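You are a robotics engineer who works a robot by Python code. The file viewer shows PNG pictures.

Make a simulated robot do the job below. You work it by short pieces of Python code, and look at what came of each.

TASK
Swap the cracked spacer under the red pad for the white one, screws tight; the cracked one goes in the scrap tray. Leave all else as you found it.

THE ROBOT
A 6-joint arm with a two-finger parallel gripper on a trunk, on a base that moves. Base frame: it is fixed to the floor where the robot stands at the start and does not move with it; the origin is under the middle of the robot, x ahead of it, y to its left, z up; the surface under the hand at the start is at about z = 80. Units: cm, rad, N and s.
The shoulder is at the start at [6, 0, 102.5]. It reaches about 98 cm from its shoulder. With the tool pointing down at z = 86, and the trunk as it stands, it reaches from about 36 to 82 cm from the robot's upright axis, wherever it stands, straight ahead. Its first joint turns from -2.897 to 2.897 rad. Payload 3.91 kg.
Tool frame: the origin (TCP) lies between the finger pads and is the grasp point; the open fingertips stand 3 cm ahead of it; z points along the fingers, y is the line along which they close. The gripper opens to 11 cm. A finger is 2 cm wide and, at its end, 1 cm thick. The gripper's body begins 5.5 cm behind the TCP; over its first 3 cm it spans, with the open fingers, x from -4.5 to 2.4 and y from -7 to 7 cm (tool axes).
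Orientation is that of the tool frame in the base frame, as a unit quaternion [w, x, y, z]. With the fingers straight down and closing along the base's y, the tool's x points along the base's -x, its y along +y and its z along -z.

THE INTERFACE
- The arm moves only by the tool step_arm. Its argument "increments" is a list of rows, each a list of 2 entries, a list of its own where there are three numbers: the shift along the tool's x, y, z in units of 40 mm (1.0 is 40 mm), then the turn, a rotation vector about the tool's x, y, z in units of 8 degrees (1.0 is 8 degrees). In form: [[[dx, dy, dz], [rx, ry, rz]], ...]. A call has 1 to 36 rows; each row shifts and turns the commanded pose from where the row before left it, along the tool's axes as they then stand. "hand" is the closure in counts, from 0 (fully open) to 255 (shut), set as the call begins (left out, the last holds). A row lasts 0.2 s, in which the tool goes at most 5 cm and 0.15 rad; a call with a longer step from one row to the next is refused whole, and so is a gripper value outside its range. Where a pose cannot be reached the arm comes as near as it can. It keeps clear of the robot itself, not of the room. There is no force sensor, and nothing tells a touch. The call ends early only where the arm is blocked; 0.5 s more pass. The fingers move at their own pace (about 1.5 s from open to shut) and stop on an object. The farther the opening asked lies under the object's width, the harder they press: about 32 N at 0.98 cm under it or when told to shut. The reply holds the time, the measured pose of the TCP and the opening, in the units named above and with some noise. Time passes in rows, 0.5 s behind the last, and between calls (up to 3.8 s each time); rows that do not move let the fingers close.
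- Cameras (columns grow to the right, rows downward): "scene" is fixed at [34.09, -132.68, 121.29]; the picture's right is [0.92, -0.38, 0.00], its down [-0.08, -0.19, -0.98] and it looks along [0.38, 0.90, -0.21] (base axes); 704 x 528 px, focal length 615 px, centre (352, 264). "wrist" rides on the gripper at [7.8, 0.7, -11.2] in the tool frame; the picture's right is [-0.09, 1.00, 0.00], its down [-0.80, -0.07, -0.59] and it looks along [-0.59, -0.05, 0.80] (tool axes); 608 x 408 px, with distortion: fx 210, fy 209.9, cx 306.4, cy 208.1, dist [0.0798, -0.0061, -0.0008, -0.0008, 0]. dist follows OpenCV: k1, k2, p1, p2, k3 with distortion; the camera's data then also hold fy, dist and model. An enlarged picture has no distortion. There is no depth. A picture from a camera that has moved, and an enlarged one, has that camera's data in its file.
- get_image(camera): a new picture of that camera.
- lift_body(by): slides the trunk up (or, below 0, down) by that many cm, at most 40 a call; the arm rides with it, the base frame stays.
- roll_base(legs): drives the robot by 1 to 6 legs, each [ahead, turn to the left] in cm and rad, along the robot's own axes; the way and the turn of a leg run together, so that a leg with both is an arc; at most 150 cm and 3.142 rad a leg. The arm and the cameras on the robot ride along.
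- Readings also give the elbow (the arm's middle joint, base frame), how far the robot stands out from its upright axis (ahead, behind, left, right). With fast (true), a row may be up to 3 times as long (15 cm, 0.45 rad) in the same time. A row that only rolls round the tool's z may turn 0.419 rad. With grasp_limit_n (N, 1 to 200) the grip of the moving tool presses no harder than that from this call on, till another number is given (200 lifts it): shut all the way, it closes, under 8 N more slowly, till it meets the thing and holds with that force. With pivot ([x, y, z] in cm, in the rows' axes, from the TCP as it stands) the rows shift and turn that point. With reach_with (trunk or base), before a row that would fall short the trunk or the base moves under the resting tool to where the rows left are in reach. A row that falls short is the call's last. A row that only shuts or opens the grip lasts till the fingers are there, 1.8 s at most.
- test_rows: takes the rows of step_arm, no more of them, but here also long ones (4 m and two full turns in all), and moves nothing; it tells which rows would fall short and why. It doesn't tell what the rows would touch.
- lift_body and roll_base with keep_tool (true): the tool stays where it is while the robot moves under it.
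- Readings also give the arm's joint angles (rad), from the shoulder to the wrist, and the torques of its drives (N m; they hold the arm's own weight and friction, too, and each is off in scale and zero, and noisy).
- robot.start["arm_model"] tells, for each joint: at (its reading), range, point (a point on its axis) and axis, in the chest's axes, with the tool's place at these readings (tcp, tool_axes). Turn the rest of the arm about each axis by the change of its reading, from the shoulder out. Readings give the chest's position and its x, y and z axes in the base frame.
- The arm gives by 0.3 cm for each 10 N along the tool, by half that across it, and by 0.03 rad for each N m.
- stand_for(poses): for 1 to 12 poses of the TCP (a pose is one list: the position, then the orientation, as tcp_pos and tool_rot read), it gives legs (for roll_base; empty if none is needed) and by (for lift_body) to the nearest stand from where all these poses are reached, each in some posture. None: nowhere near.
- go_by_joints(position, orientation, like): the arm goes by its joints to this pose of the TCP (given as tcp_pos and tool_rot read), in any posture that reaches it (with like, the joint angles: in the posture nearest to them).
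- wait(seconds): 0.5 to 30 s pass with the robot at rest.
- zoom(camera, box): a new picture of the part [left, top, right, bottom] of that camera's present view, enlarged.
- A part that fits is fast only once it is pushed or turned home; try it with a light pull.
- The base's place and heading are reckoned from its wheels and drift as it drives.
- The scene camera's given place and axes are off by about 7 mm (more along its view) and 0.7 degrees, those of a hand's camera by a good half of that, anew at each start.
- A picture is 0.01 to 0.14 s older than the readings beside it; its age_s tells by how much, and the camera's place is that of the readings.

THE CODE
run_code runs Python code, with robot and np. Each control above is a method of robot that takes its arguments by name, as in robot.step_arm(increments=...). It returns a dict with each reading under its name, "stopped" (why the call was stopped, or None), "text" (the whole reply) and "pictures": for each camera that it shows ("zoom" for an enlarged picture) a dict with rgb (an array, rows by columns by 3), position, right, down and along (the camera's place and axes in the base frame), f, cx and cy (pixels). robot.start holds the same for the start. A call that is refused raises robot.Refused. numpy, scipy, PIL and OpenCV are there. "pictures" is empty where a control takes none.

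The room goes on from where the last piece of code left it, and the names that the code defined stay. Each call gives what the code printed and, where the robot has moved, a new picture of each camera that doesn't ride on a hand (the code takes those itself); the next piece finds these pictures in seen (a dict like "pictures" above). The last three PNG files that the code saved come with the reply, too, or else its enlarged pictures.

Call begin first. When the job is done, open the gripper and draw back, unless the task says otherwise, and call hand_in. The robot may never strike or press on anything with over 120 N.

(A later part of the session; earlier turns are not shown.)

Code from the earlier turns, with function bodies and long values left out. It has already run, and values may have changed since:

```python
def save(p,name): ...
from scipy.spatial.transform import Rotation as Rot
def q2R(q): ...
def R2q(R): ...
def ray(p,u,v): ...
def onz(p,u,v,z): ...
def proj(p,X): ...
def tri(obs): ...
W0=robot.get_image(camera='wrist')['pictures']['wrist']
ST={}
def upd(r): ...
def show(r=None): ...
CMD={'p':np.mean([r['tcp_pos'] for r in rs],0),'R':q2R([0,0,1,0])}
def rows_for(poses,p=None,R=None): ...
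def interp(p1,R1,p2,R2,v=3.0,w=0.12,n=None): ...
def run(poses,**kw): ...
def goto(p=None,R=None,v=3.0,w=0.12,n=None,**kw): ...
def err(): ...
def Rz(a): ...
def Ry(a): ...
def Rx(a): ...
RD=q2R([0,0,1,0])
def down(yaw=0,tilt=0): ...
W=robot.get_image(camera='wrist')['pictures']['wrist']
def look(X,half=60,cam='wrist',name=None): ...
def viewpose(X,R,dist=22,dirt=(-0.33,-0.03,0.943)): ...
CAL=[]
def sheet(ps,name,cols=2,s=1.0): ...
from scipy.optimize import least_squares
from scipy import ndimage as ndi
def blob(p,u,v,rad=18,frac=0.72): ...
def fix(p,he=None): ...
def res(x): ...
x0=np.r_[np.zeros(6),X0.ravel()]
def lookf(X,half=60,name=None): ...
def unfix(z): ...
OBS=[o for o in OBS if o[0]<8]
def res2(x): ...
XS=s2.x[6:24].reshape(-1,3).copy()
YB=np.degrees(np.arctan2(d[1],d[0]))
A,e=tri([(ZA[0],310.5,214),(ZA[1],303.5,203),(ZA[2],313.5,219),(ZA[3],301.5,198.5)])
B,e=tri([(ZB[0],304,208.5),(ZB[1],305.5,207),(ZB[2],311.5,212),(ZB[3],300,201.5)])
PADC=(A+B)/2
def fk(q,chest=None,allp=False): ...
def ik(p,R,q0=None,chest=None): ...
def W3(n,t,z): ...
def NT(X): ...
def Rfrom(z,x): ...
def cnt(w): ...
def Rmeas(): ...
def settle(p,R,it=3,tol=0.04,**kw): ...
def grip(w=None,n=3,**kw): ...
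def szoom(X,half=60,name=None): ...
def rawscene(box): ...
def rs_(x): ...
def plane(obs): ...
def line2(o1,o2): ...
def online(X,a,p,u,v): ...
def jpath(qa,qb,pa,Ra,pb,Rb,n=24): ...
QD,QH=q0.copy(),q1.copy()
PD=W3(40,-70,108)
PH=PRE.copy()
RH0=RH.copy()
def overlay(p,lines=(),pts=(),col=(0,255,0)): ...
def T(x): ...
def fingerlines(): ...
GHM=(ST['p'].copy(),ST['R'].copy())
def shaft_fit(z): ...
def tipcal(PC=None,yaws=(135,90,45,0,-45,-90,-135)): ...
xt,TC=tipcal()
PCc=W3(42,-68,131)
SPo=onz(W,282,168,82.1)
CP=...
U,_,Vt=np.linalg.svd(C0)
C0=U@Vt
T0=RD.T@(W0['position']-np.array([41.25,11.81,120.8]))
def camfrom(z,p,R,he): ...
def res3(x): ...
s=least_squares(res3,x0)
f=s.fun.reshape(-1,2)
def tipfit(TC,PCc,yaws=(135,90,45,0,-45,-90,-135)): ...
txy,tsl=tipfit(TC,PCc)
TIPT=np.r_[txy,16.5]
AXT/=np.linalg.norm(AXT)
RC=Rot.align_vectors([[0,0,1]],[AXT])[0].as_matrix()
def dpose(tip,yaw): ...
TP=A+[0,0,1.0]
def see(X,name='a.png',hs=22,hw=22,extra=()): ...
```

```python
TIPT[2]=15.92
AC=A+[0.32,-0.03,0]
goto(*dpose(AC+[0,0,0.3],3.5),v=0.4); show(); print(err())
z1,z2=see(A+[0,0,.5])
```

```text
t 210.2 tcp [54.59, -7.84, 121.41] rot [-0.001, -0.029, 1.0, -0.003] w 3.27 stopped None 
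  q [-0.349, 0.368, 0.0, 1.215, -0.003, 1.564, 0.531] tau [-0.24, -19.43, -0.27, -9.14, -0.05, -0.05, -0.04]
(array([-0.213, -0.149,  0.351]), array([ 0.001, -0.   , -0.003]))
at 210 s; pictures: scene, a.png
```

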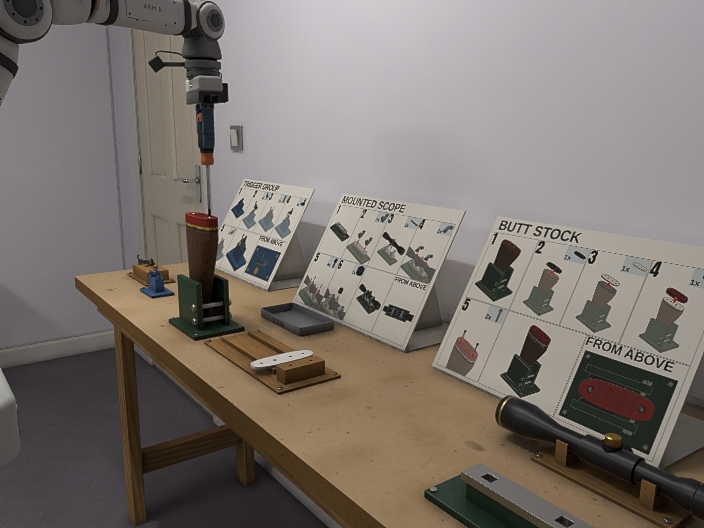

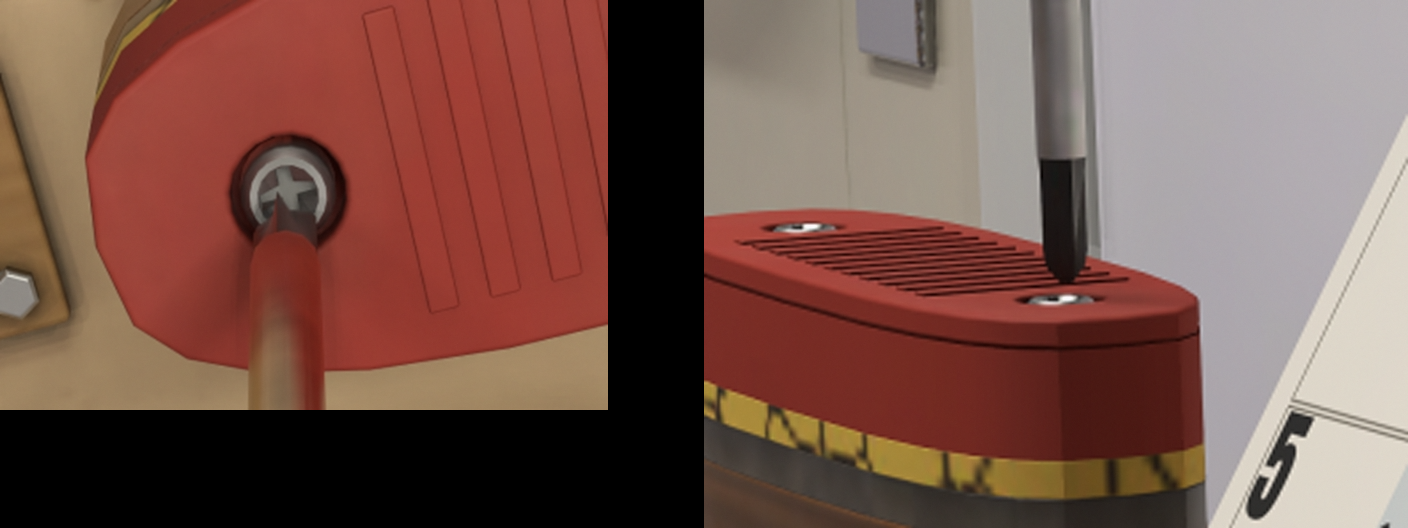

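```python
AC=AC+[-0.06,0.04,0]
def junction(z,ucen=None):
    # height of the boundary between grey shaft and black tip, and its centre column
    g=np.asarray(z['rgb']).astype(float).max(2); m=ndi.binary_opening(g<48,np.ones((15,15)))
    lab,n=ndi.label(m); best=None
    for k in range(1,n+1):
        vs,us=np.where(lab==k)
        if len(vs)>600 and (best is None or len(vs)>best[0]) and abs(us.mean()-352)<110: best=(len(vs),vs.min(),us[vs<vs.min()+30].mean())
    return None if best is None else (best[2],best[1])
def tauavg(n=3):
    rs=[robot.wait(seconds=0.5) for i in range(n)]; upd(rs[-1]); return np.mean([r['joint torques'] for r in rs],0)
def jpos(z,X):
    j=junction(z)
    if j is None: return None
    o,d=ray(z,*j); k=((X-o)[:2]@d[:2])/(d[:2]@d[:2]); P=o+k*d; hd=np.r_[d[:2],0]/np.linalg.norm(d[:2])
    return round((P-X)@[hd[1],-hd[0],0],3), round(P[2]-X[2]-1.63,3)
ims=[]
for h in (0.2,0.0,-0.2,-0.4,-0.6):
    goto(*dpose(AC+[0,0,h],3.5),n=2); t_=tauavg(); z=szoom(A+[0,0,.5],22); ims.append(z['rgb'][100:360,250:460]); print(h,jpos(z,A),err()[0],t_)
sheet(ims,'a.png',cols=5); z1=lookf(A,22,'b.png')
```

```text
0.2 (np.float64(-0.034), np.float64(0.183)) [-0.223 -0.139  0.231] [  0.533 -18.777  -0.517  -9.407   0.003   0.023  -0.047]
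0.0 (np.float64(0.008), np.float64(-0.023)) [-0.063 -0.169  0.271] [  0.463 -18.93   -0.527  -9.013   0.007   0.003  -0.013]
-0.2 (np.float64(0.747), np.float64(-4.083)) [-0.153 -0.049  0.131] [  0.3   -19.167  -0.46   -9.68    0.01   -0.243  -0.04 ]
-0.4 (np.float64(0.72), np.float64(-4.095)) [-0.133 -0.179  0.441] [  0.717 -17.143  -0.517  -8.39   -0.283  -0.293  -0.003]
-0.6 (np.float64(0.735), np.float64(-4.083)) [-0.353 -0.259  0.581] [  0.59  -14.567  -0.41   -6.237  -0.107  -0.133  -0.037]
at 222 s; pictures: scene, a.png, b.png
```

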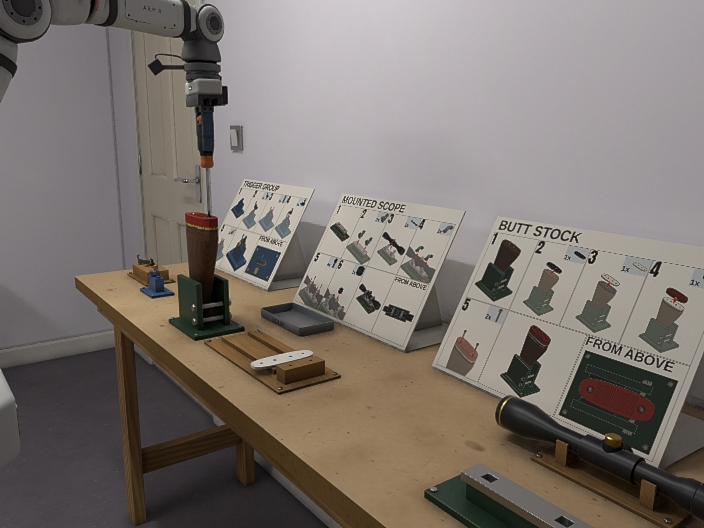

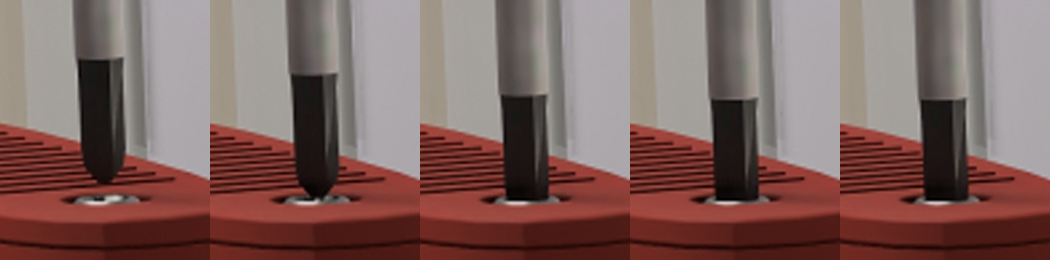

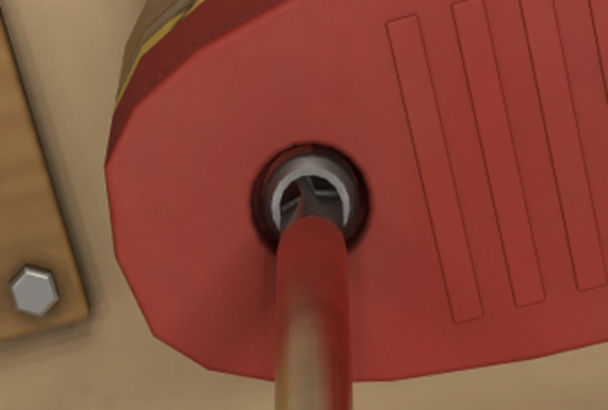

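```python
def junction(z):
    g=np.asarray(z['rgb']).astype(float).mean(2)
    k=np.zeros((13,31)); k[:6]=1; k[7:]=-1; k/=6*31
    e=ndi.correlate(g,k); dark=ndi.uniform_filter(np.roll(g,-22,0),(31,25))
    sc=np.where(dark<42,e,0); sc[:, :280]=0; sc[:,430:]=0; sc[290:]=0
    v,u=np.unravel_index(np.argmax(sc),sc.shape)
    row=g[v+8:v+20].mean(0); xs=np.where(row[u-40:u+40]<75)[0]+u-40
    return (xs.min()+xs.max())/2,v
def turn(C,y0,y1,h0,h1,step=7.5):
    n=max(1,int(np.ceil(abs(y1-y0)/step)))
    return run([dpose(C+[0,0,h0+(h1-h0)*k/n],y0+(y1-y0)*k/n) for k in range(1,n+1)])
ims=[];y=3.5
for y2 in (18.5,48.5,93.5,183.5):
    r=turn(AC,y,y2,-0.6,-0.6,5); y=y2; t_=tauavg(2); z=szoom(A+[0,0,.5],22); ims.append(z['rgb'][100:360,250:460]); print(y,jpos(z,A),err(),t_)
    if r['stopped']:break
sheet(ims,'a.png',cols=5); z1=lookf(A,22,'b.png')
```

```text
18.5 (np.float64(0.017), np.float64(-0.317)) (array([-0.358, -0.202,  0.581]), array([-0.002,  0.   ,  0.002])) [  0.035 -14.675  -0.61   -6.53    0.19   -0.29   -0.01 ]
48.5 (np.float64(0.042), np.float64(-0.317)) (array([-0.318, -0.191,  0.501]), array([-0.001, -0.002,  0.003])) [  0.01  -16.015  -0.585  -6.99    0.275  -0.025  -0.07 ]
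93.5 (np.float64(0.036), np.float64(-0.304)) (array([-0.303, -0.253,  0.611]), array([-0.   , -0.004, -0.002])) [  0.12  -14.43   -0.475  -6.705   0.195  -0.255  -0.025]
183.5 (np.float64(0.037), np.float64(-0.292)) (array([-0.249, -0.222,  0.631]), array([ 0.001, -0.005,  0.001])) [  0.315 -14.535  -0.49   -6.67    0.05   -0.3    -0.025]
at 235 s; pictures: scene, a.png, b.png
```

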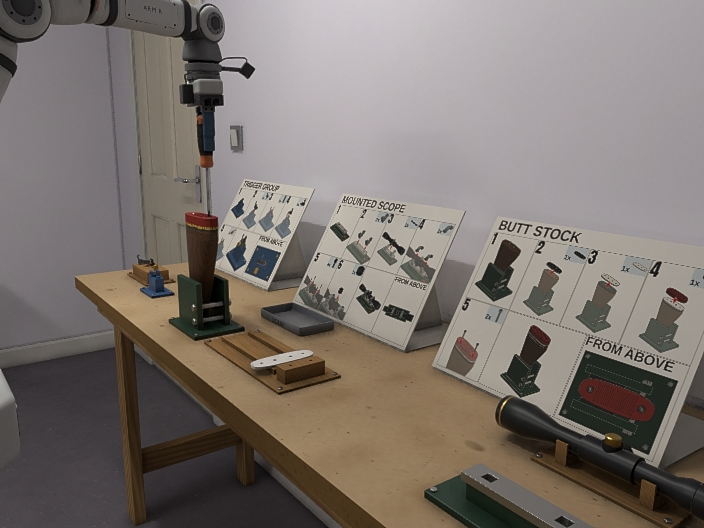

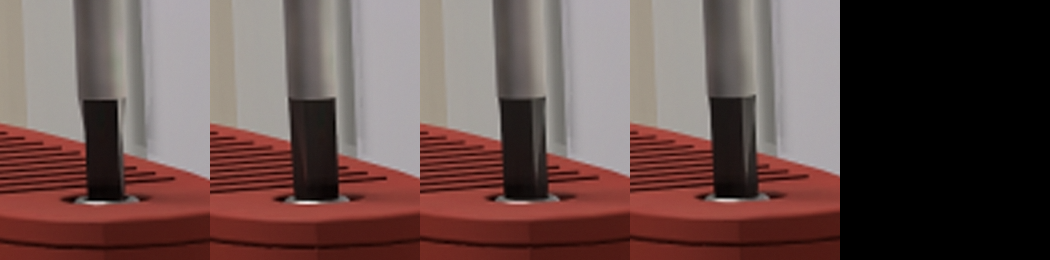

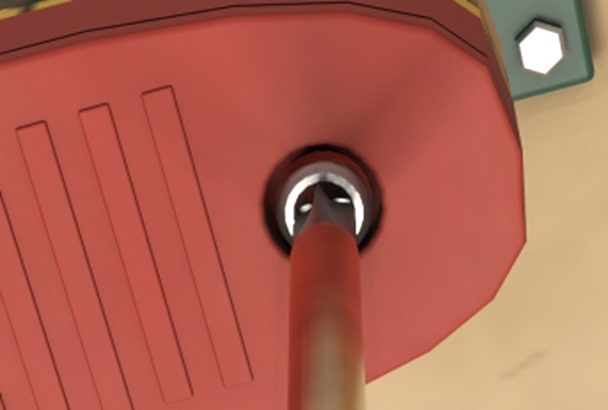

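```python
goto(*dpose(AC+[0,0,1.0],183.5),v=0.4); za=lookf(A,22); sa=szoom(A+[0,0,.5],22)
r=turn(AC,183.5,-86.5,1.0,1.0,20); show()
goto(*dpose(AC+[0,0,0.3],-86.5),v=0.4); zb=lookf(A,22); sb=szoom(A+[0,0,.5],22); print(jpos(sb,A))
sheet([za,zb,sa['rgb'][:410,50:658],sb['rgb'][:410,50:658]],'a.png')
```

```text
t 239.3 tcp [54.7, -7.85, 122.0] rot [-0.005, 0.685, 0.728, -0.001] w 3.27 stopped None 
  q [-0.344, 0.374, 0.0, 1.187, 0.009, 1.587, 2.094] tau [-0.04, -18.59, -0.45, -9.32, 0.01, 0.07, -0.01]
(np.float64(0.023), np.float64(0.36))
at 240 s; pictures: scene, a.png
```

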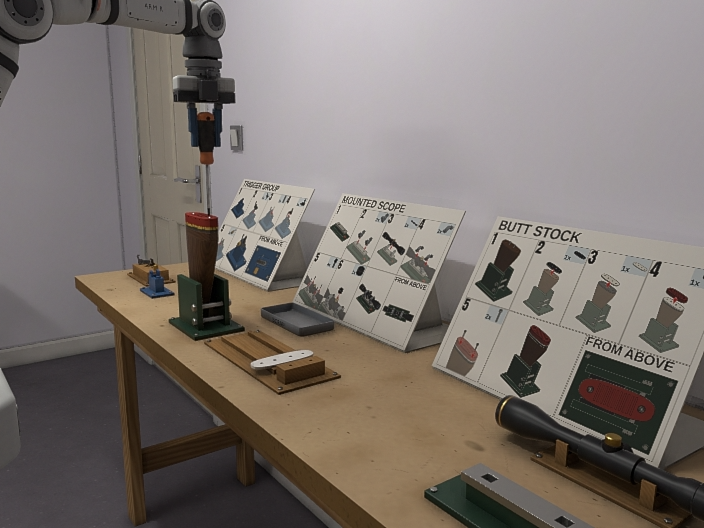

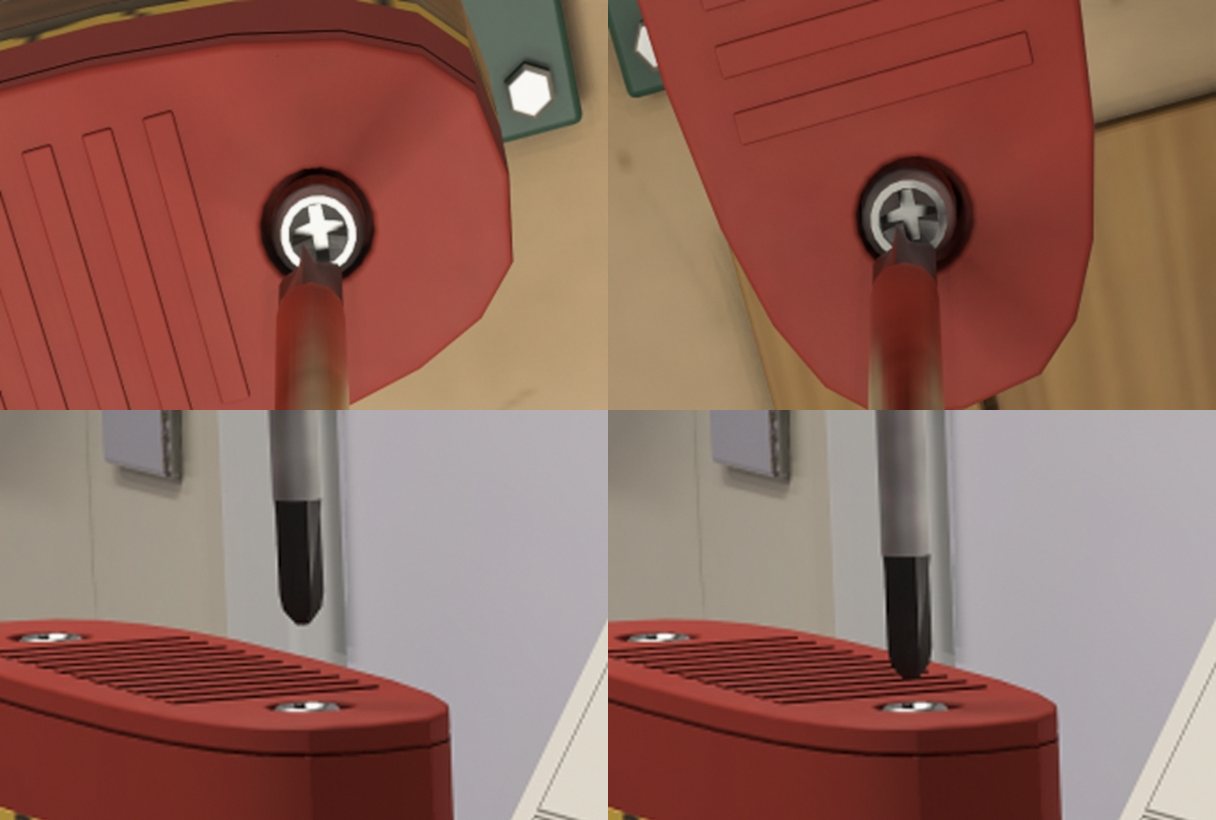

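```python
def stroke(C,X,h,y0=-90.5,y1=183.5,press=0.6,rise=0.06,log=None):
    # h: present height of the head above its tight place
    goto(*dpose(C+[0,0,h+0.3],y0),v=0.5)
    goto(*dpose(C+[0,0,h-press],y0),v=0.2)
    t0=ST['r']['joint torques']; j0=jpos(szoom(X+[0,0,.5+h],22),X)
    r=turn(C,y0,y1,h-press,h-press+rise,9)
    t1=ST['r']['joint torques']; z=szoom(X+[0,0,.5+h],22); j1=jpos(z,X)
    goto(*dpose(C+[0,0,h+1.0],y1),v=0.4)
    z2=szoom(X+[0,0,.5+h],22); w=lookf(X+[0,0,h],22)
    print('h',round(h,2),'seat',j0[1],'end',j1[1],'lat',j0[0],j1[0],'tau2',t0[1],t1[1],'tau7',t1[6],r['stopped'])
    if log is not None: log+= [z2['rgb'][100:360,250:460], w['rgb'][80:340,200:410]]
    turn(C,y1,y0,h+1.0,h+1.0,21)
    return j0[1],j1[1]
log=[];h=0.04
for k in range(3):
    a_,b_=stroke(AC,A,h,log=log); h=b_+0.33
sheet(log,'a.png',cols=6)
```

```text
h 0.04 seat -0.291 end -0.228 lat 0.024 0.027 tau2 -14.07 -14.41 tau7 0.06 None
h 0.1 seat 0.056 end -0.164 lat -0.084 0.036 tau2 -11.91 -13.41 tau7 -0.06 None
h 0.17 seat -0.164 end -0.1 lat 0.024 0.039 tau2 -13.73 -13.84 tau7 -0.08 None
at 279 s; pictures: scene, a.png
```

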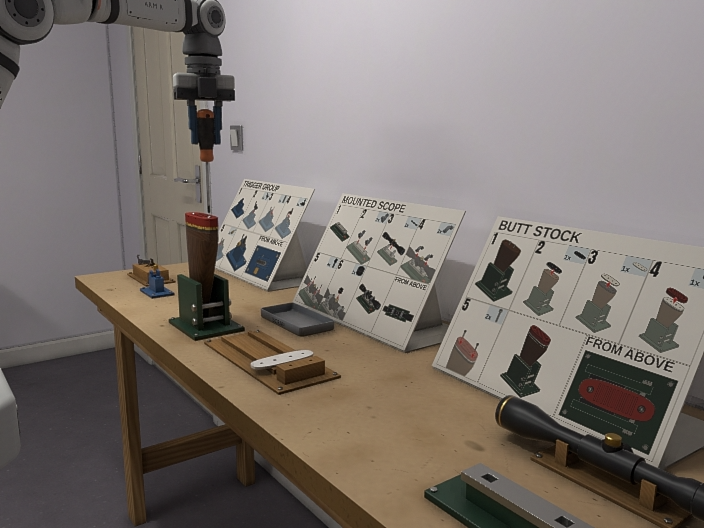

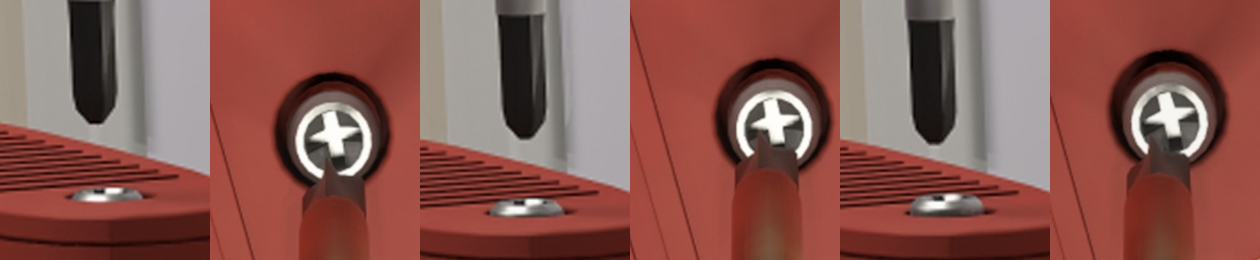

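```python
SR=np.array([0.987,-0.162,0])
def enter(C,X,h,y0,press=0.6,lat0=0.03,tries=3):
    C=C.copy()
    for k in range(tries):
        goto(*dpose(C+[0,0,h+0.25],y0),v=0.5)
        for i in range(2):
            j=jpos(szoom(X+[0,0,.5+h],22),X)
            if abs(j[0]-lat0)<0.045 or abs(j[0]-lat0)>0.5: break
            C=C-SR*(j[0]-lat0)*0.8; goto(*dpose(C+[0,0,h+0.25],y0),n=1)
        goto(*dpose(C+[0,0,h-press],y0),v=0.2)
        j0=jpos(szoom(X+[0,0,.5+h],22),X)
        if j0[1]<h-0.2: break
        print('  not seated',j,j0)
    return C,j0
def stroke(C,X,h,y0=-90.5,y1=183.5,press=0.55,rise=0.06,log=None,back=True,lat0=0.03):
    C1,j0=enter(C,X,h,y0,press,lat0)
    t0=ST['r']['joint torques']
    n=int(np.ceil(abs(y1-y0)/9))
    r=run([dpose(C1+(C-C1)*k/n*0.5+[0,0,h-press+rise*k/n],y0+(y1-y0)*k/n) for k in range(1,n+1)])
    t1=ST['r']['joint torques']; z=szoom(X+[0,0,.5+h],22); j1=jpos(z,X)
    goto(*dpose(C+[0,0,h+0.9],y1),v=0.4)
    z2=szoom(X+[0,0,.5+h],22); w=lookf(X+[0,0,h],22)
    print('h',round(h,2),'seat',j0[1],'end',j1[1],'lat',j0[0],j1[0],'corr',(C1-C)[:2],'tau2',t0[1],t1[1],'tau7',t1[6],r['stopped'])
    if log is not None: log+= [z2['rgb'][100:360,250:460], w['rgb'][80:340,200:410]]
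    if back: turn(C,y1,y0,h+0.9,h+0.9,21)
    return j0[1],j1[1]
log=[]
for k in range(3):
    a_,b_=stroke(AC,A,h,log=log); h=b_+0.33
    if b_-a_<0.03: break
sheet(log,'a.png',cols=6)
```

```text
h 0.23 seat -0.113 end -0.049 lat 0.032 0.035 corr [0. 0.] tau2 -14.12 -12.74 tau7 0.02 None
h 0.28 seat -0.049 end 0.014 lat 0.042 0.051 corr [ 0.121 -0.02 ] tau2 -12.89 -12.17 tau7 -0.06 None
h 0.34 seat 0.014 end 0.078 lat 0.051 0.047 corr [ 0.092 -0.015] tau2 -11.71 -11.13 tau7 -0.07 None
at 318 s; pictures: scene, a.png
```

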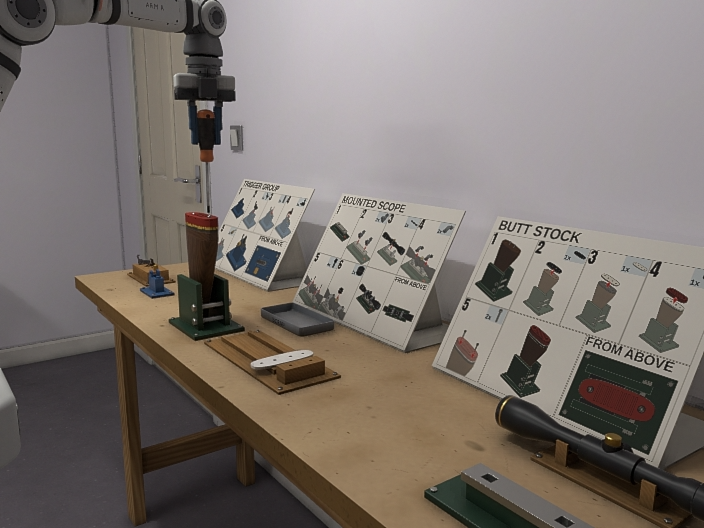

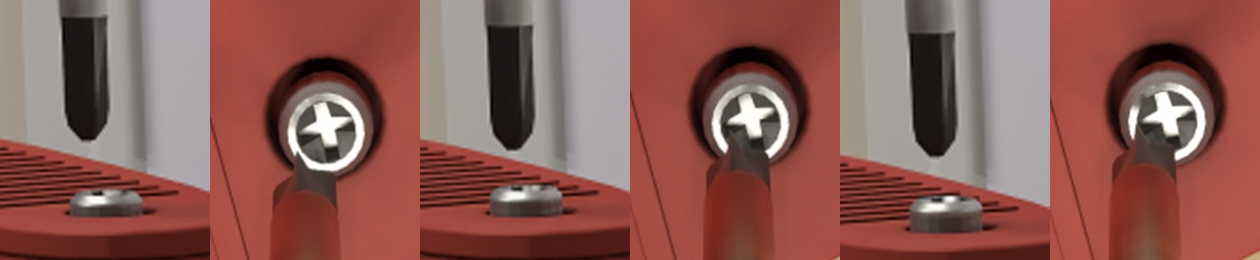

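```python
es=[]
for k in range(4):
    turn(AC,-90.5+(k%2)*30,-60.5-(k%2)*30,h+0.9,h+0.9,15); es.append(np.r_[err()])
    print(jpos(szoom(A+[0,0,.5+h],22),A),h+0.9)
print(np.array(es),np.mean(es,0)); print(ST['r']['text'])
w=lookf(T([0,0,16]),22,'a.png'); print(proj(w,T(TIPT)))
```

```text
(np.float64(-0.065), np.float64(0.871)) 1.308
(np.float64(-0.093), np.float64(0.923)) 1.308
(np.float64(-0.019), np.float64(0.921)) 1.308
(np.float64(-0.03), np.float64(0.947)) 1.308
[[-0.103  0.049 -0.247  0.     0.007  0.003]
 [-0.105 -0.112 -0.187  0.002  0.005  0.009]
 [-0.043 -0.031 -0.177  0.     0.007  0.004]
 [ 0.055 -0.032 -0.097  0.003  0.007  0.009]] [-0.049 -0.031 -0.177  0.001  0.006  0.006]
t: 321.8
tcp_pos: [54.83, -7.56, 121.97]
tool_rot: [-0.007, 0.707, 0.707, -0.003]
width: 3.25
joint angles: [-0.346, 0.382, 0.0, 1.175, 0.012, 1.595, 2.157]
joint torques: [0.56, -19.81, -0.44, -9.19, -0.01, -0.09, -0.11]
elbow: [24.29, -27.99, 138.25]
joints allow a turn about the tool's z of: [0.698, -5.061]
trunk travel left (down, up): [-45.0, 16.0]
robot x, y, heading: [3.01, -39.37, 0.238]
stands out: [64.0, 26.0, 28.9, 26.3]
chest position: [3.01, -39.75, 102.57]
chest axes: [[0.9713, 0.2377, -0.0003], [-0.2377, 0.9713, -0.0001], [0.0003, 0.0002, 1.0]]
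[[321.448 216.48 ]]
at 322 s; pictures: scene, a.png
```

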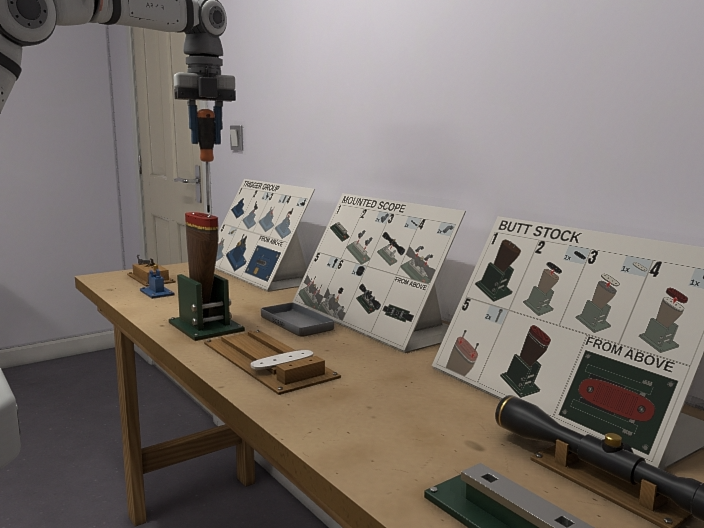

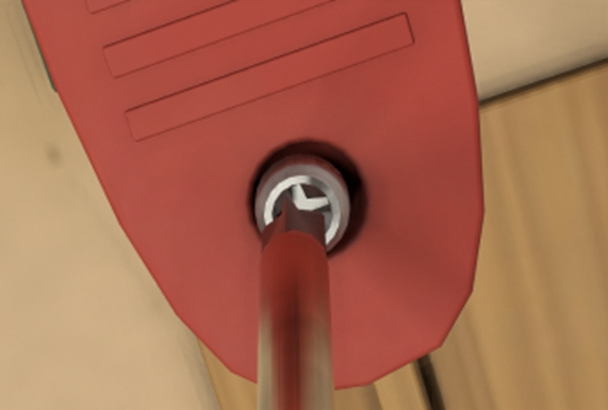

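```python
def anchor(es,g=1.0):
    m=np.mean(es,0); CMD['p']=CMD['p']+g*m[:3]; U,_,Vt=np.linalg.svd(Rot.from_rotvec(g*m[3:]).as_matrix()@CMD['R']); CMD['R']=U@Vt; return m
anchor(es)
TIPT[2]=16.17; AC=A+[0.05,-0.1,0]
def windback(C,y1,y0,hh,parts=5):
    es=[]
    for k in range(parts):
        turn(C,y1+(y0-y1)*k/parts,y1+(y0-y1)*(k+1)/parts,hh,hh,19); es.append(np.r_[err()])
    m=anchor(es,0.8); goto(*dpose(C+[0,0,hh],y0),n=1); return m
def stroke(C,X,h,y0=-90.5,y1=183.5,press=0.55,rise=0.06,log=None,back=True,lat0=0.04):
    C1,j0=enter(C,X,h,y0,press,lat0)
    t0=ST['r']['joint torques']
    n=int(np.ceil(abs(y1-y0)/9))
    r=run([dpose(C1+(C-C1)*k/n*0.5+[0,0,h-press+rise*k/n],y0+(y1-y0)*k/n) for k in range(1,n+1)])
    t1=ST['r']['joint torques']; z=szoom(X+[0,0,.5+h],22); j1=jpos(z,X)
    goto(*dpose(C+[0,0,h+0.7],y1),v=0.4)
    z2=szoom(X+[0,0,.5+h],22); w=lookf(X+[0,0,h],22); j2=jpos(z2,X)
    if log is not None: log+= [z2['rgb'][100:360,250:460], w['rgb'][80:340,200:410]]
    m=windback(C,y1,y0,h+0.7) if back else 0
    print('h',round(h,2),'seat',j0[1],'end',j1[1],'hover-err',round(j2[1]-h-.7,2),'lat',j0[0],j1[0],j2[0],'corr',(C1-C)[:2],'tau2',t0[1],t1[1],'tau7',t1[6],r['stopped'],'drift',m)
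    return j0[1],j1[1]
goto(*dpose(AC+[0,0,h+0.7],-90.5),v=0.4); print(jpos(szoom(A+[0,0,.5+h],22),A),h+0.7)
log=[]
for k in range(3):
    a_,b_=stroke(AC,A,h,log=log); h=b_+0.33
    if b_-a_<0.03: break
sheet(log,'a.png',cols=6)
```

```text
(np.float64(-0.067), np.float64(1.101)) 1.108
h 0.41 seat 0.079 end 0.092 hover-err -0.07 lat 0.041 0.005 0.011 corr [ 0.056 -0.009] tau2 -17.67 -15.61 tau7 -0.1 None drift [-0.105  0.019  0.075 -0.001  0.003  0.   ]
at 338 s; pictures: scene, a.png
```

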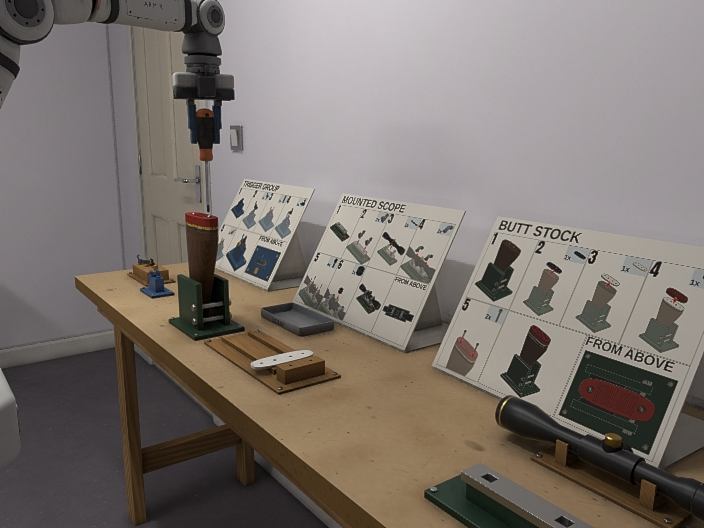

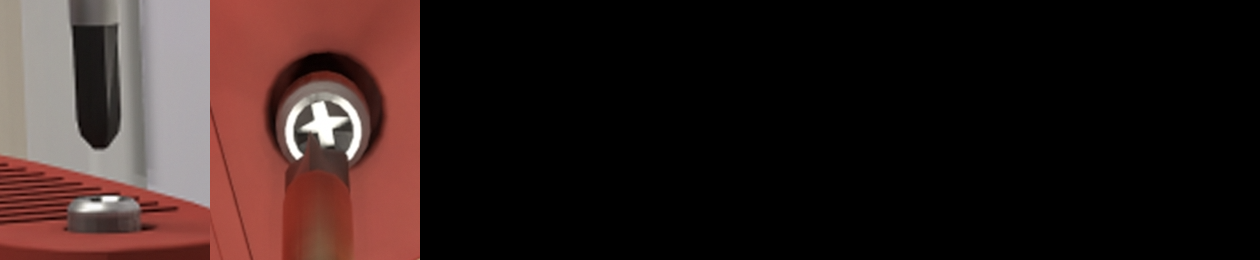

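```python
log=[]
a_,b_=stroke(AC,A,0.42,log=log,rise=0.0,press=0.5,back=False,lat0=0.01)
goto(*dpose(AC+[0,0,2.0],183.5),v=0.5)
BC=B+[0.05,-0.1,0]
goto(*dpose(BC+[0,0,2.0],183.5)); print(windback(BC,183.5,3.5,2.0))
goto(*dpose(BC+[0,0,0.35],3.5),v=0.4); show()
z1,z2=see(B+[0,0,.5]); print(jpos(z2,B)); sheet(log,'b.png',cols=6)
```

```text
h 0.42 seat 0.079 end 0.078 hover-err -0.06 lat 0.01 0.06 0.228 corr [ 0.115 -0.019] tau2 -16.0 -15.81 tau7 -0.05 None drift 0
[ 0.181  0.039 -0.133 -0.002 -0.002  0.   ]
t 355.9 tcp [52.54, 0.44, 121.37] rot [0.0, -0.033, 0.999, -0.004] w 3.25 stopped None 
  q [-0.485, 0.473, 0.0, 1.049, -0.005, 1.623, 0.66] tau [0.36, -20.65, -0.62, -9.04, -0.03, -0.03, -0.01]
(np.float64(-0.007), np.float64(0.378))
at 356 s; pictures: scene, a.png, b.png
```

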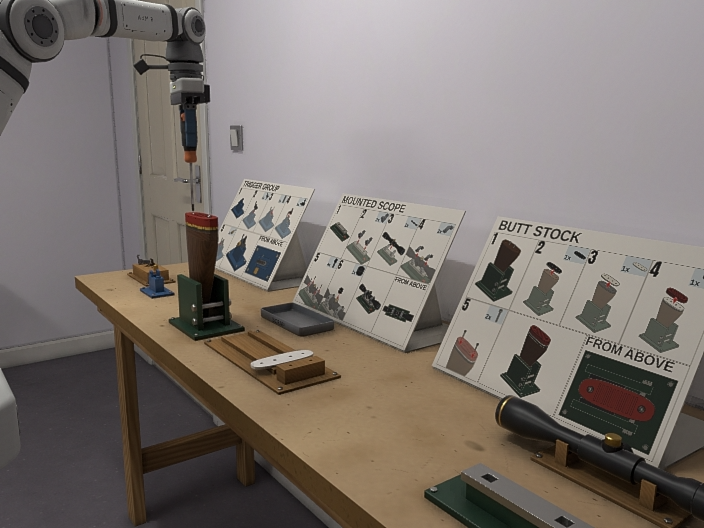

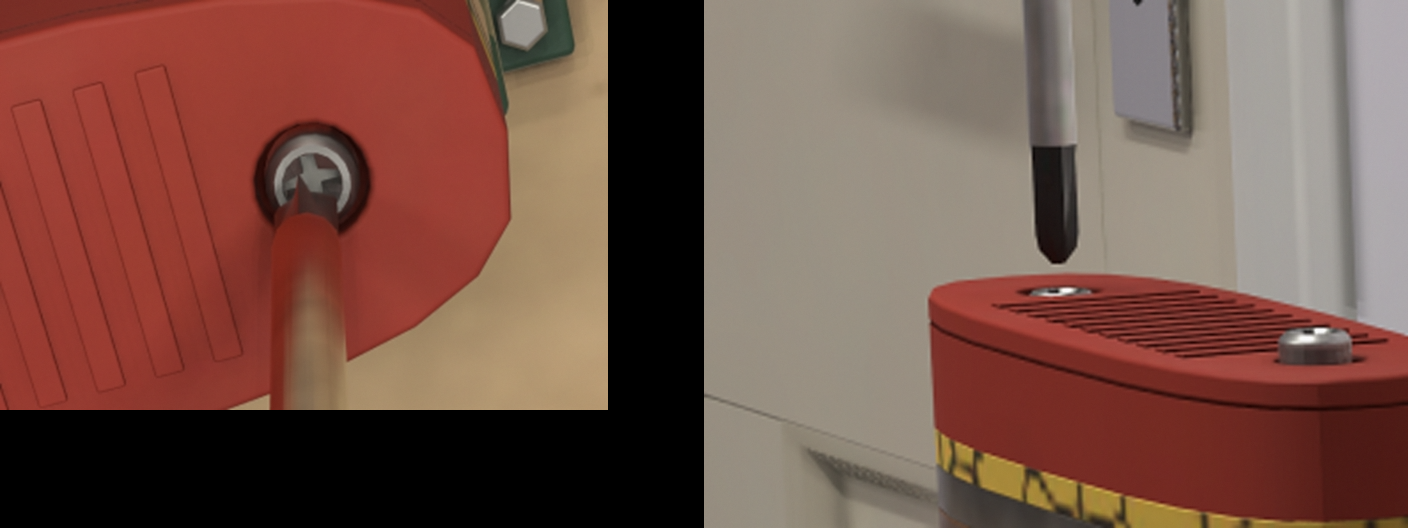

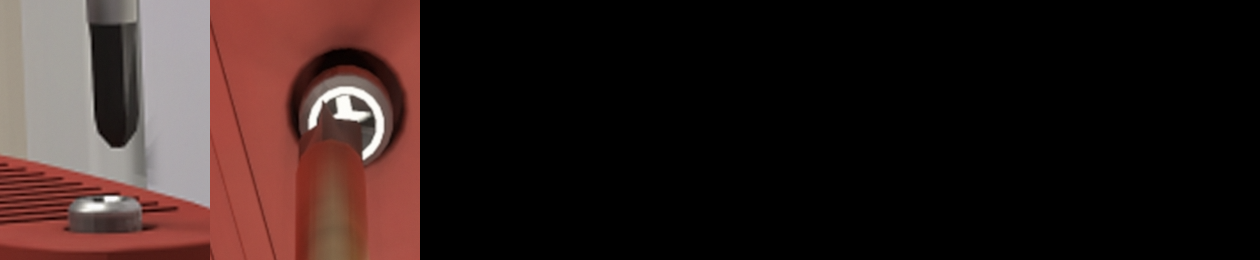

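```python
BC=BC+[0.02,0.05,0]; log=[]
C1,j0=enter(BC,B,0,3.5,0.6,0.01); print(j0)
y=3.5
for y2 in (8.5,13.5,18.5,28.5):
    turn(C1,y,y2,-0.6,-0.6,2.5); y=y2; print(y,tauavg(3),err()[1])
turn(C1,y,183.5,-0.6,-0.56,9); print(jpos(szoom(B+[0,0,.5],22),B))
goto(*dpose(BC+[0,0,0.75],183.5),v=0.4); print(windback(BC,183.5,-90.5,0.75))
h=0.04
for k in range(3):
    a_,b_=stroke(BC,B,h,log=log,lat0=0.01); h=b_+0.33
    if b_-a_<0.03: break
sheet(log,'a.png',cols=6)
```

```text
(np.float64(-0.003), np.float64(-0.306))
8.5 [  0.507 -17.803  -0.453  -7.27    0.03   -0.03   -0.057] [ 0.004 -0.006 -0.004]
13.5 [  0.247 -17.893  -0.423  -7.133   0.167   0.157  -0.033] [ 0.006 -0.001 -0.003]
18.5 [  0.26  -17.84   -0.397  -7.307   0.007  -0.063  -0.043] [ 0.002 -0.003 -0.003]
28.5 [  0.257 -17.9    -0.477  -7.467   0.023  -0.007  -0.02 ] [ 0.003 -0.004 -0.002]
(np.float64(-0.014), np.float64(-0.265))
[-0.159  0.022  0.013  0.001 -0.     0.001]
h 0.04 seat -0.28 end -0.212 hover-err 0.01 lat 0.018 0.002 -0.04 corr [ 0.157 -0.026] tau2 -17.61 -16.95 tau7 -0.02 None drift [ 0.065  0.028 -0.105  0.001  0.    -0.002]
h 0.12 seat -0.212 end -0.145 hover-err 0.09 lat -0.011 0.005 -0.148 corr [ 0.171 -0.028] tau2 -18.41 -17.28 tau7 -0.07 None drift [-0.103  0.086 -0.025 -0.001  0.001 -0.   ]
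h 0.19 seat -0.145 end -0.091 hover-err -0.03 lat 0.018 -0.005 0.076 corr [ 0.112 -0.018] tau2 -19.29 -15.98 tau7 0.01 None drift [ 0.085  0.028 -0.068  0.001  0.003  0.001]
at 425 s; pictures: scene, a.png
```

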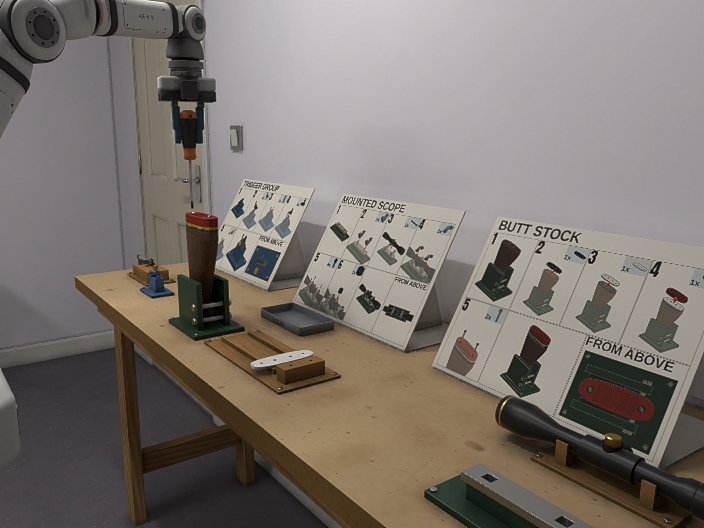

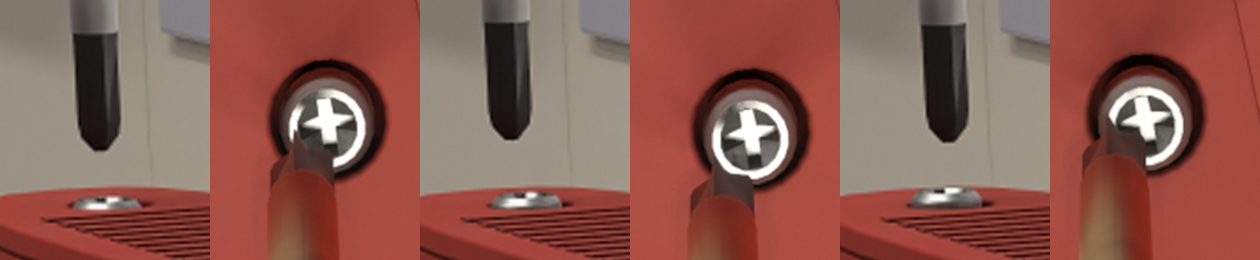

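```python
def retip(C,X,hh,yaws=(-90.5,-45,0,45,90,135,183.5)):
    M=[];y=[];es=[];zs=[]
    for yaw in yaws:
        goto(*dpose(C+[0,0,hh],yaw),w=0.33); j=jpos(szoom(X+[0,0,hh-.2],22),X); R=CMD['R']; es.append(np.r_[err()])
        M.append([R[:,0]@SR,R[:,1]@SR,1]); y.append(j[0]); zs.append(j[1]-hh)
    M=np.array(M); x=np.linalg.lstsq(M,y,rcond=None)[0]; print('d tip',x,'res',M@x-y,'dz',np.mean(zs),'err',np.mean(es,0))
    return x,np.mean(zs),es
x,dz,es=retip(BC,B,h+0.7)
TIPT[:2]+=x[:2]; print(TIPT)
AXT=np.r_[tsl+(TIPT[:2]-txy)/16.2,1]; AXT/=np.linalg.norm(AXT); RC=Rot.align_vectors([[0,0,1]],[AXT])[0].as_matrix()
anchor(es,0.8); BC=B+[0.03,-0.03,0]
goto(*dpose(BC+[0,0,h+0.7],183.5)); w=lookf(B+[0,0,h],22); log=[w['rgb'][80:340,200:410]]
print(windback(BC,183.5,-90.5,h+0.7)); w=lookf(B+[0,0,h],22); log+=[w['rgb'][80:340,200:410]]
sheet(log,'a.png',cols=6)
```

```text
d tip [ 0.048 -0.115  0.012] res [ 0.013  0.021 -0.026  0.006 -0.025  0.064 -0.052] dz 0.00857142857142861 err [ 0.014  0.063  0.028 -0.001 -0.003 -0.003]
[-0.071  0.044 16.17 ]
[-0.077 -0.052  0.023 -0.     0.003  0.002]
at 438 s; pictures: scene, a.png
```

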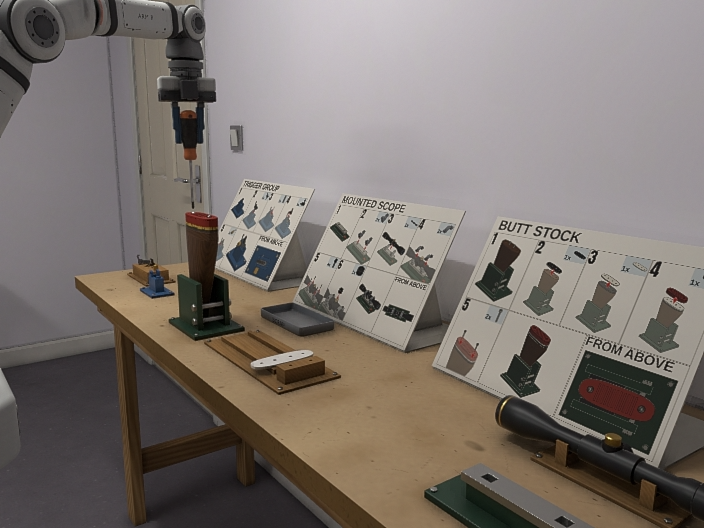

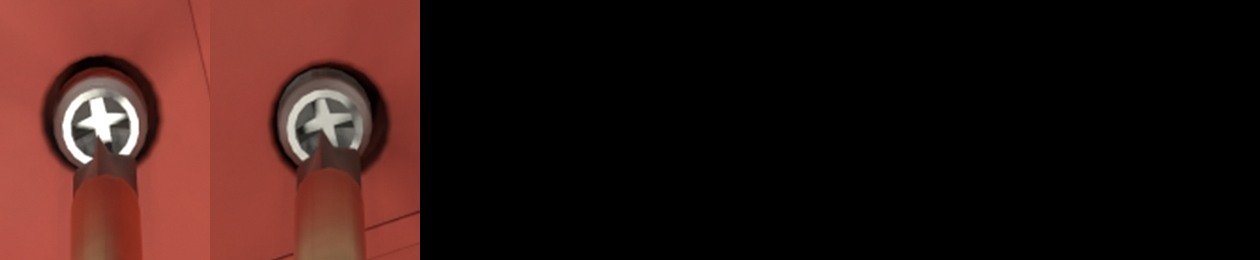

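```python
log=[]
for k in range(5):
    a_,b_=stroke(BC,B,h,log=log,lat0=0.0); h=b_+0.33
    if b_-a_<0.02: break
sheet(log,'a.png',cols=6)
```

```text
h 0.24 seat -0.091 end -0.024 hover-err -0.04 lat -0.018 -0.001 -0.116 corr [-0.075  0.012] tau2 -18.46 -16.94 tau7 -0.09 None drift [-0.021  0.14  -0.135 -0.     0.001  0.001]
h 0.31 seat -0.037 end 0.03 hover-err -0.1 lat -0.015 -0.025 -0.084 corr [0. 0.] tau2 -18.47 -16.47 tau7 0.07 None drift [ 0.009 -0.036 -0.058  0.    -0.003 -0.002]
h 0.36 seat 0.029 end 0.084 hover-err 0.02 lat 0.021 -0.022 -0.075 corr [ 0.125 -0.02 ] tau2 -17.81 -17.88 tau7 -0.06 None drift [ 0.051  0.052 -0.004 -0.003  0.002  0.   ]
h 0.41 seat 0.083 end 0.097 hover-err -0.16 lat -0.009 -0.028 -0.075 corr [ 0.01  -0.002] tau2 -17.47 -17.2 tau7 -0.03 None drift [-0.061 -0.006 -0.078  0.004 -0.003  0.002]
at 500 s; pictures: scene, a.png
```

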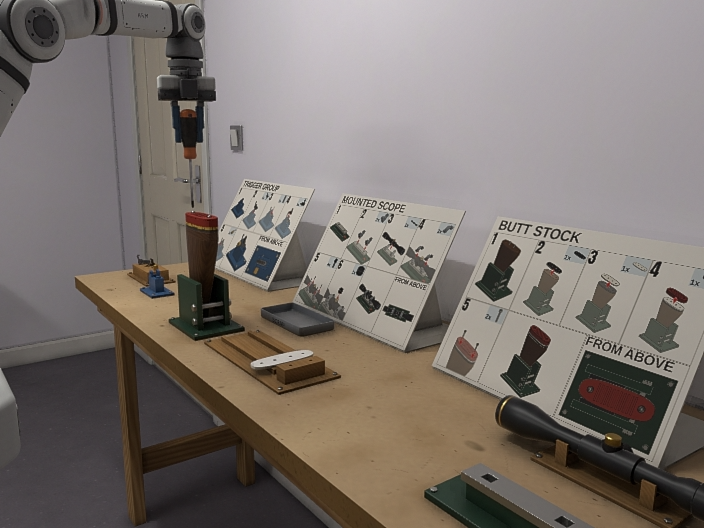

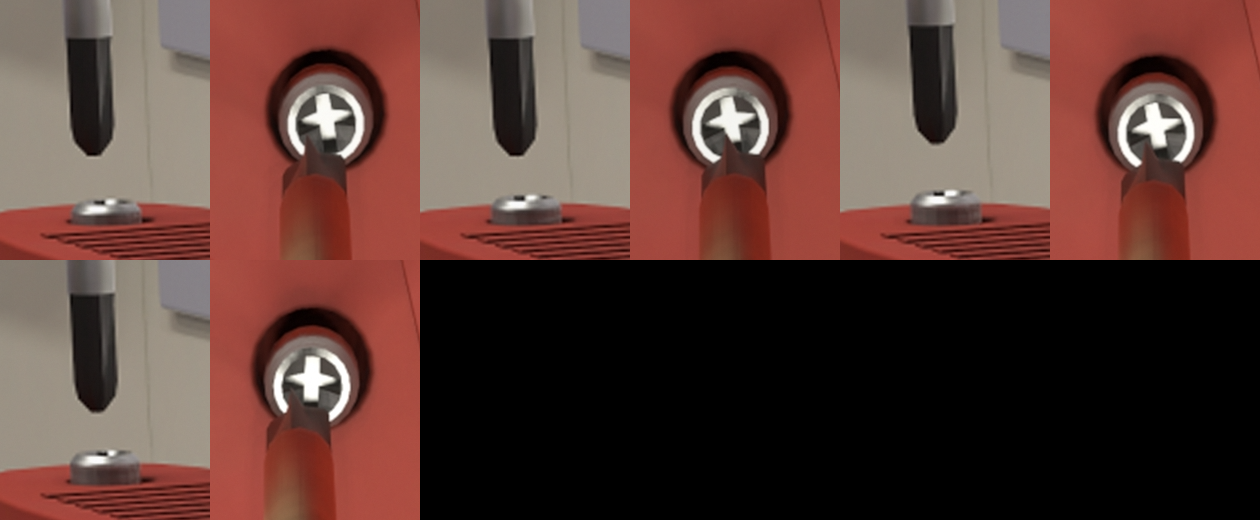

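```python
goto(*dpose(BC+[0,0,3],-90.5),v=1); goto(*dpose(PADC+[0,0,3],YB-90+10),w=0.3)
z=szoom(T([0,0,8]),90); save({'rgb':overlay(z,fingerlines(),[T(TIPT),T([0,0,-4]),T([0,0,6.5])])},'a.png')
goto(W3(45,-45,126),down(YB),w=0.2); goto(PD,down(YB)); show()
r=run(jpath(QD,QH,PD,down(YB),PH,RH0,28)); show()
goto(GHM[0]+[0,0,4],GHM[1],v=2); print(err())
z=szoom(T([0,0,7]),70); save({'rgb':overlay(z,fingerlines(),[T(TIPT),T([0,0,-4]),T([0,0,6.5])])},'b.png')
```

```text
Traceback (most recent call last):
  File "code45", line 2, in <module>
    goto(*dpose(BC+[0,0,3],-90.5),v=1); goto(*dpose(PADC+[0,0,3],YB-90+10),w=0.3)
                                        ~~~~^^^^^^^^^^^^^^^^^^^^^^^^^^^^^^^^^^^^^
  File "code5", line 35, in goto
    return run(interp(CMD['p'],CMD['R'],p,R,v,w,n),**kw)
  File "code5", line 28, in run
    r=upd(robot.step_arm(increments=rows_for(ch),**kw))
          ~~~~~~~~~~~~~~^^^^^^^^^^^^^^^^^^^^^^^^^^^^^^
Refused: row 1 steps farther than a row can; nothing moved
at 501 s; pictures: scene
```

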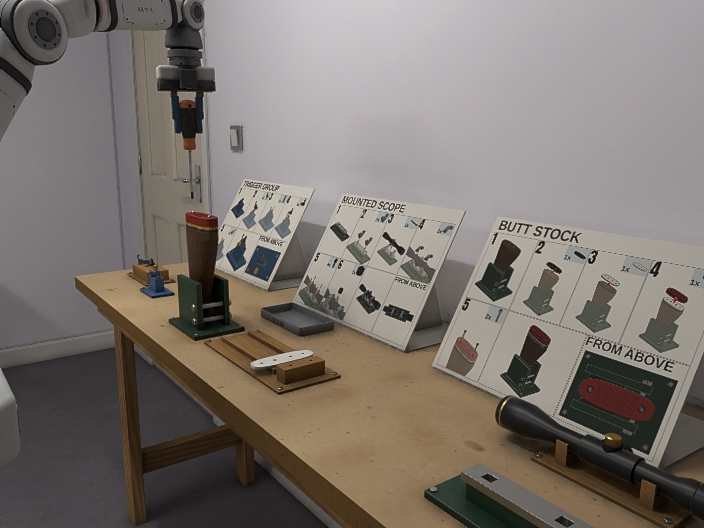

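```python
goto(*dpose(PADC+[0,0,3],YB-90+10))
z=szoom(T([0,0,8]),90); save({'rgb':overlay(z,fingerlines(),[T(TIPT),T([0,0,-4]),T([0,0,6.5])])},'a.png')
goto(W3(45,-45,126),down(YB)); goto(PD,down(YB)); show()
r=run(jpath(QD,QH,PD,down(YB),PH,RH0,28)); show()
goto(GHM[0]+[0,0,4],GHM[1],v=2); print(err())
z=szoom(T([0,0,7]),70); save({'rgb':overlay(z,fingerlines(),[T(TIPT),T([0,0,-4]),T([0,0,6.5])])},'b.png')
```

```text
t 507.4 tcp [55.29, -58.7, 108.04] rot [0.001, -0.115, 0.993, 0.002] w 3.24 stopped None 
  q [0.658, 0.295, 0.0, 1.682, 0.003, 1.168, -0.649] tau [0.35, -17.45, -0.57, -8.44, -0.11, -0.08, 0.01]
t 513.5 tcp [48.85, -57.85, 96.22] rot [-0.081, 0.725, 0.088, 0.678] w 3.24 stopped None 
  q [1.122, 0.571, 0.0, 2.484, 2.016, 1.468, 0.075] tau [0.47, -15.9, -0.52, -2.59, 0.04, 1.22, 0.01]
(array([-0.02,  0.1 , -0.12]), array([-0.004,  0.008, -0.003]))
at 515 s; pictures: scene, a.png, b.png
```

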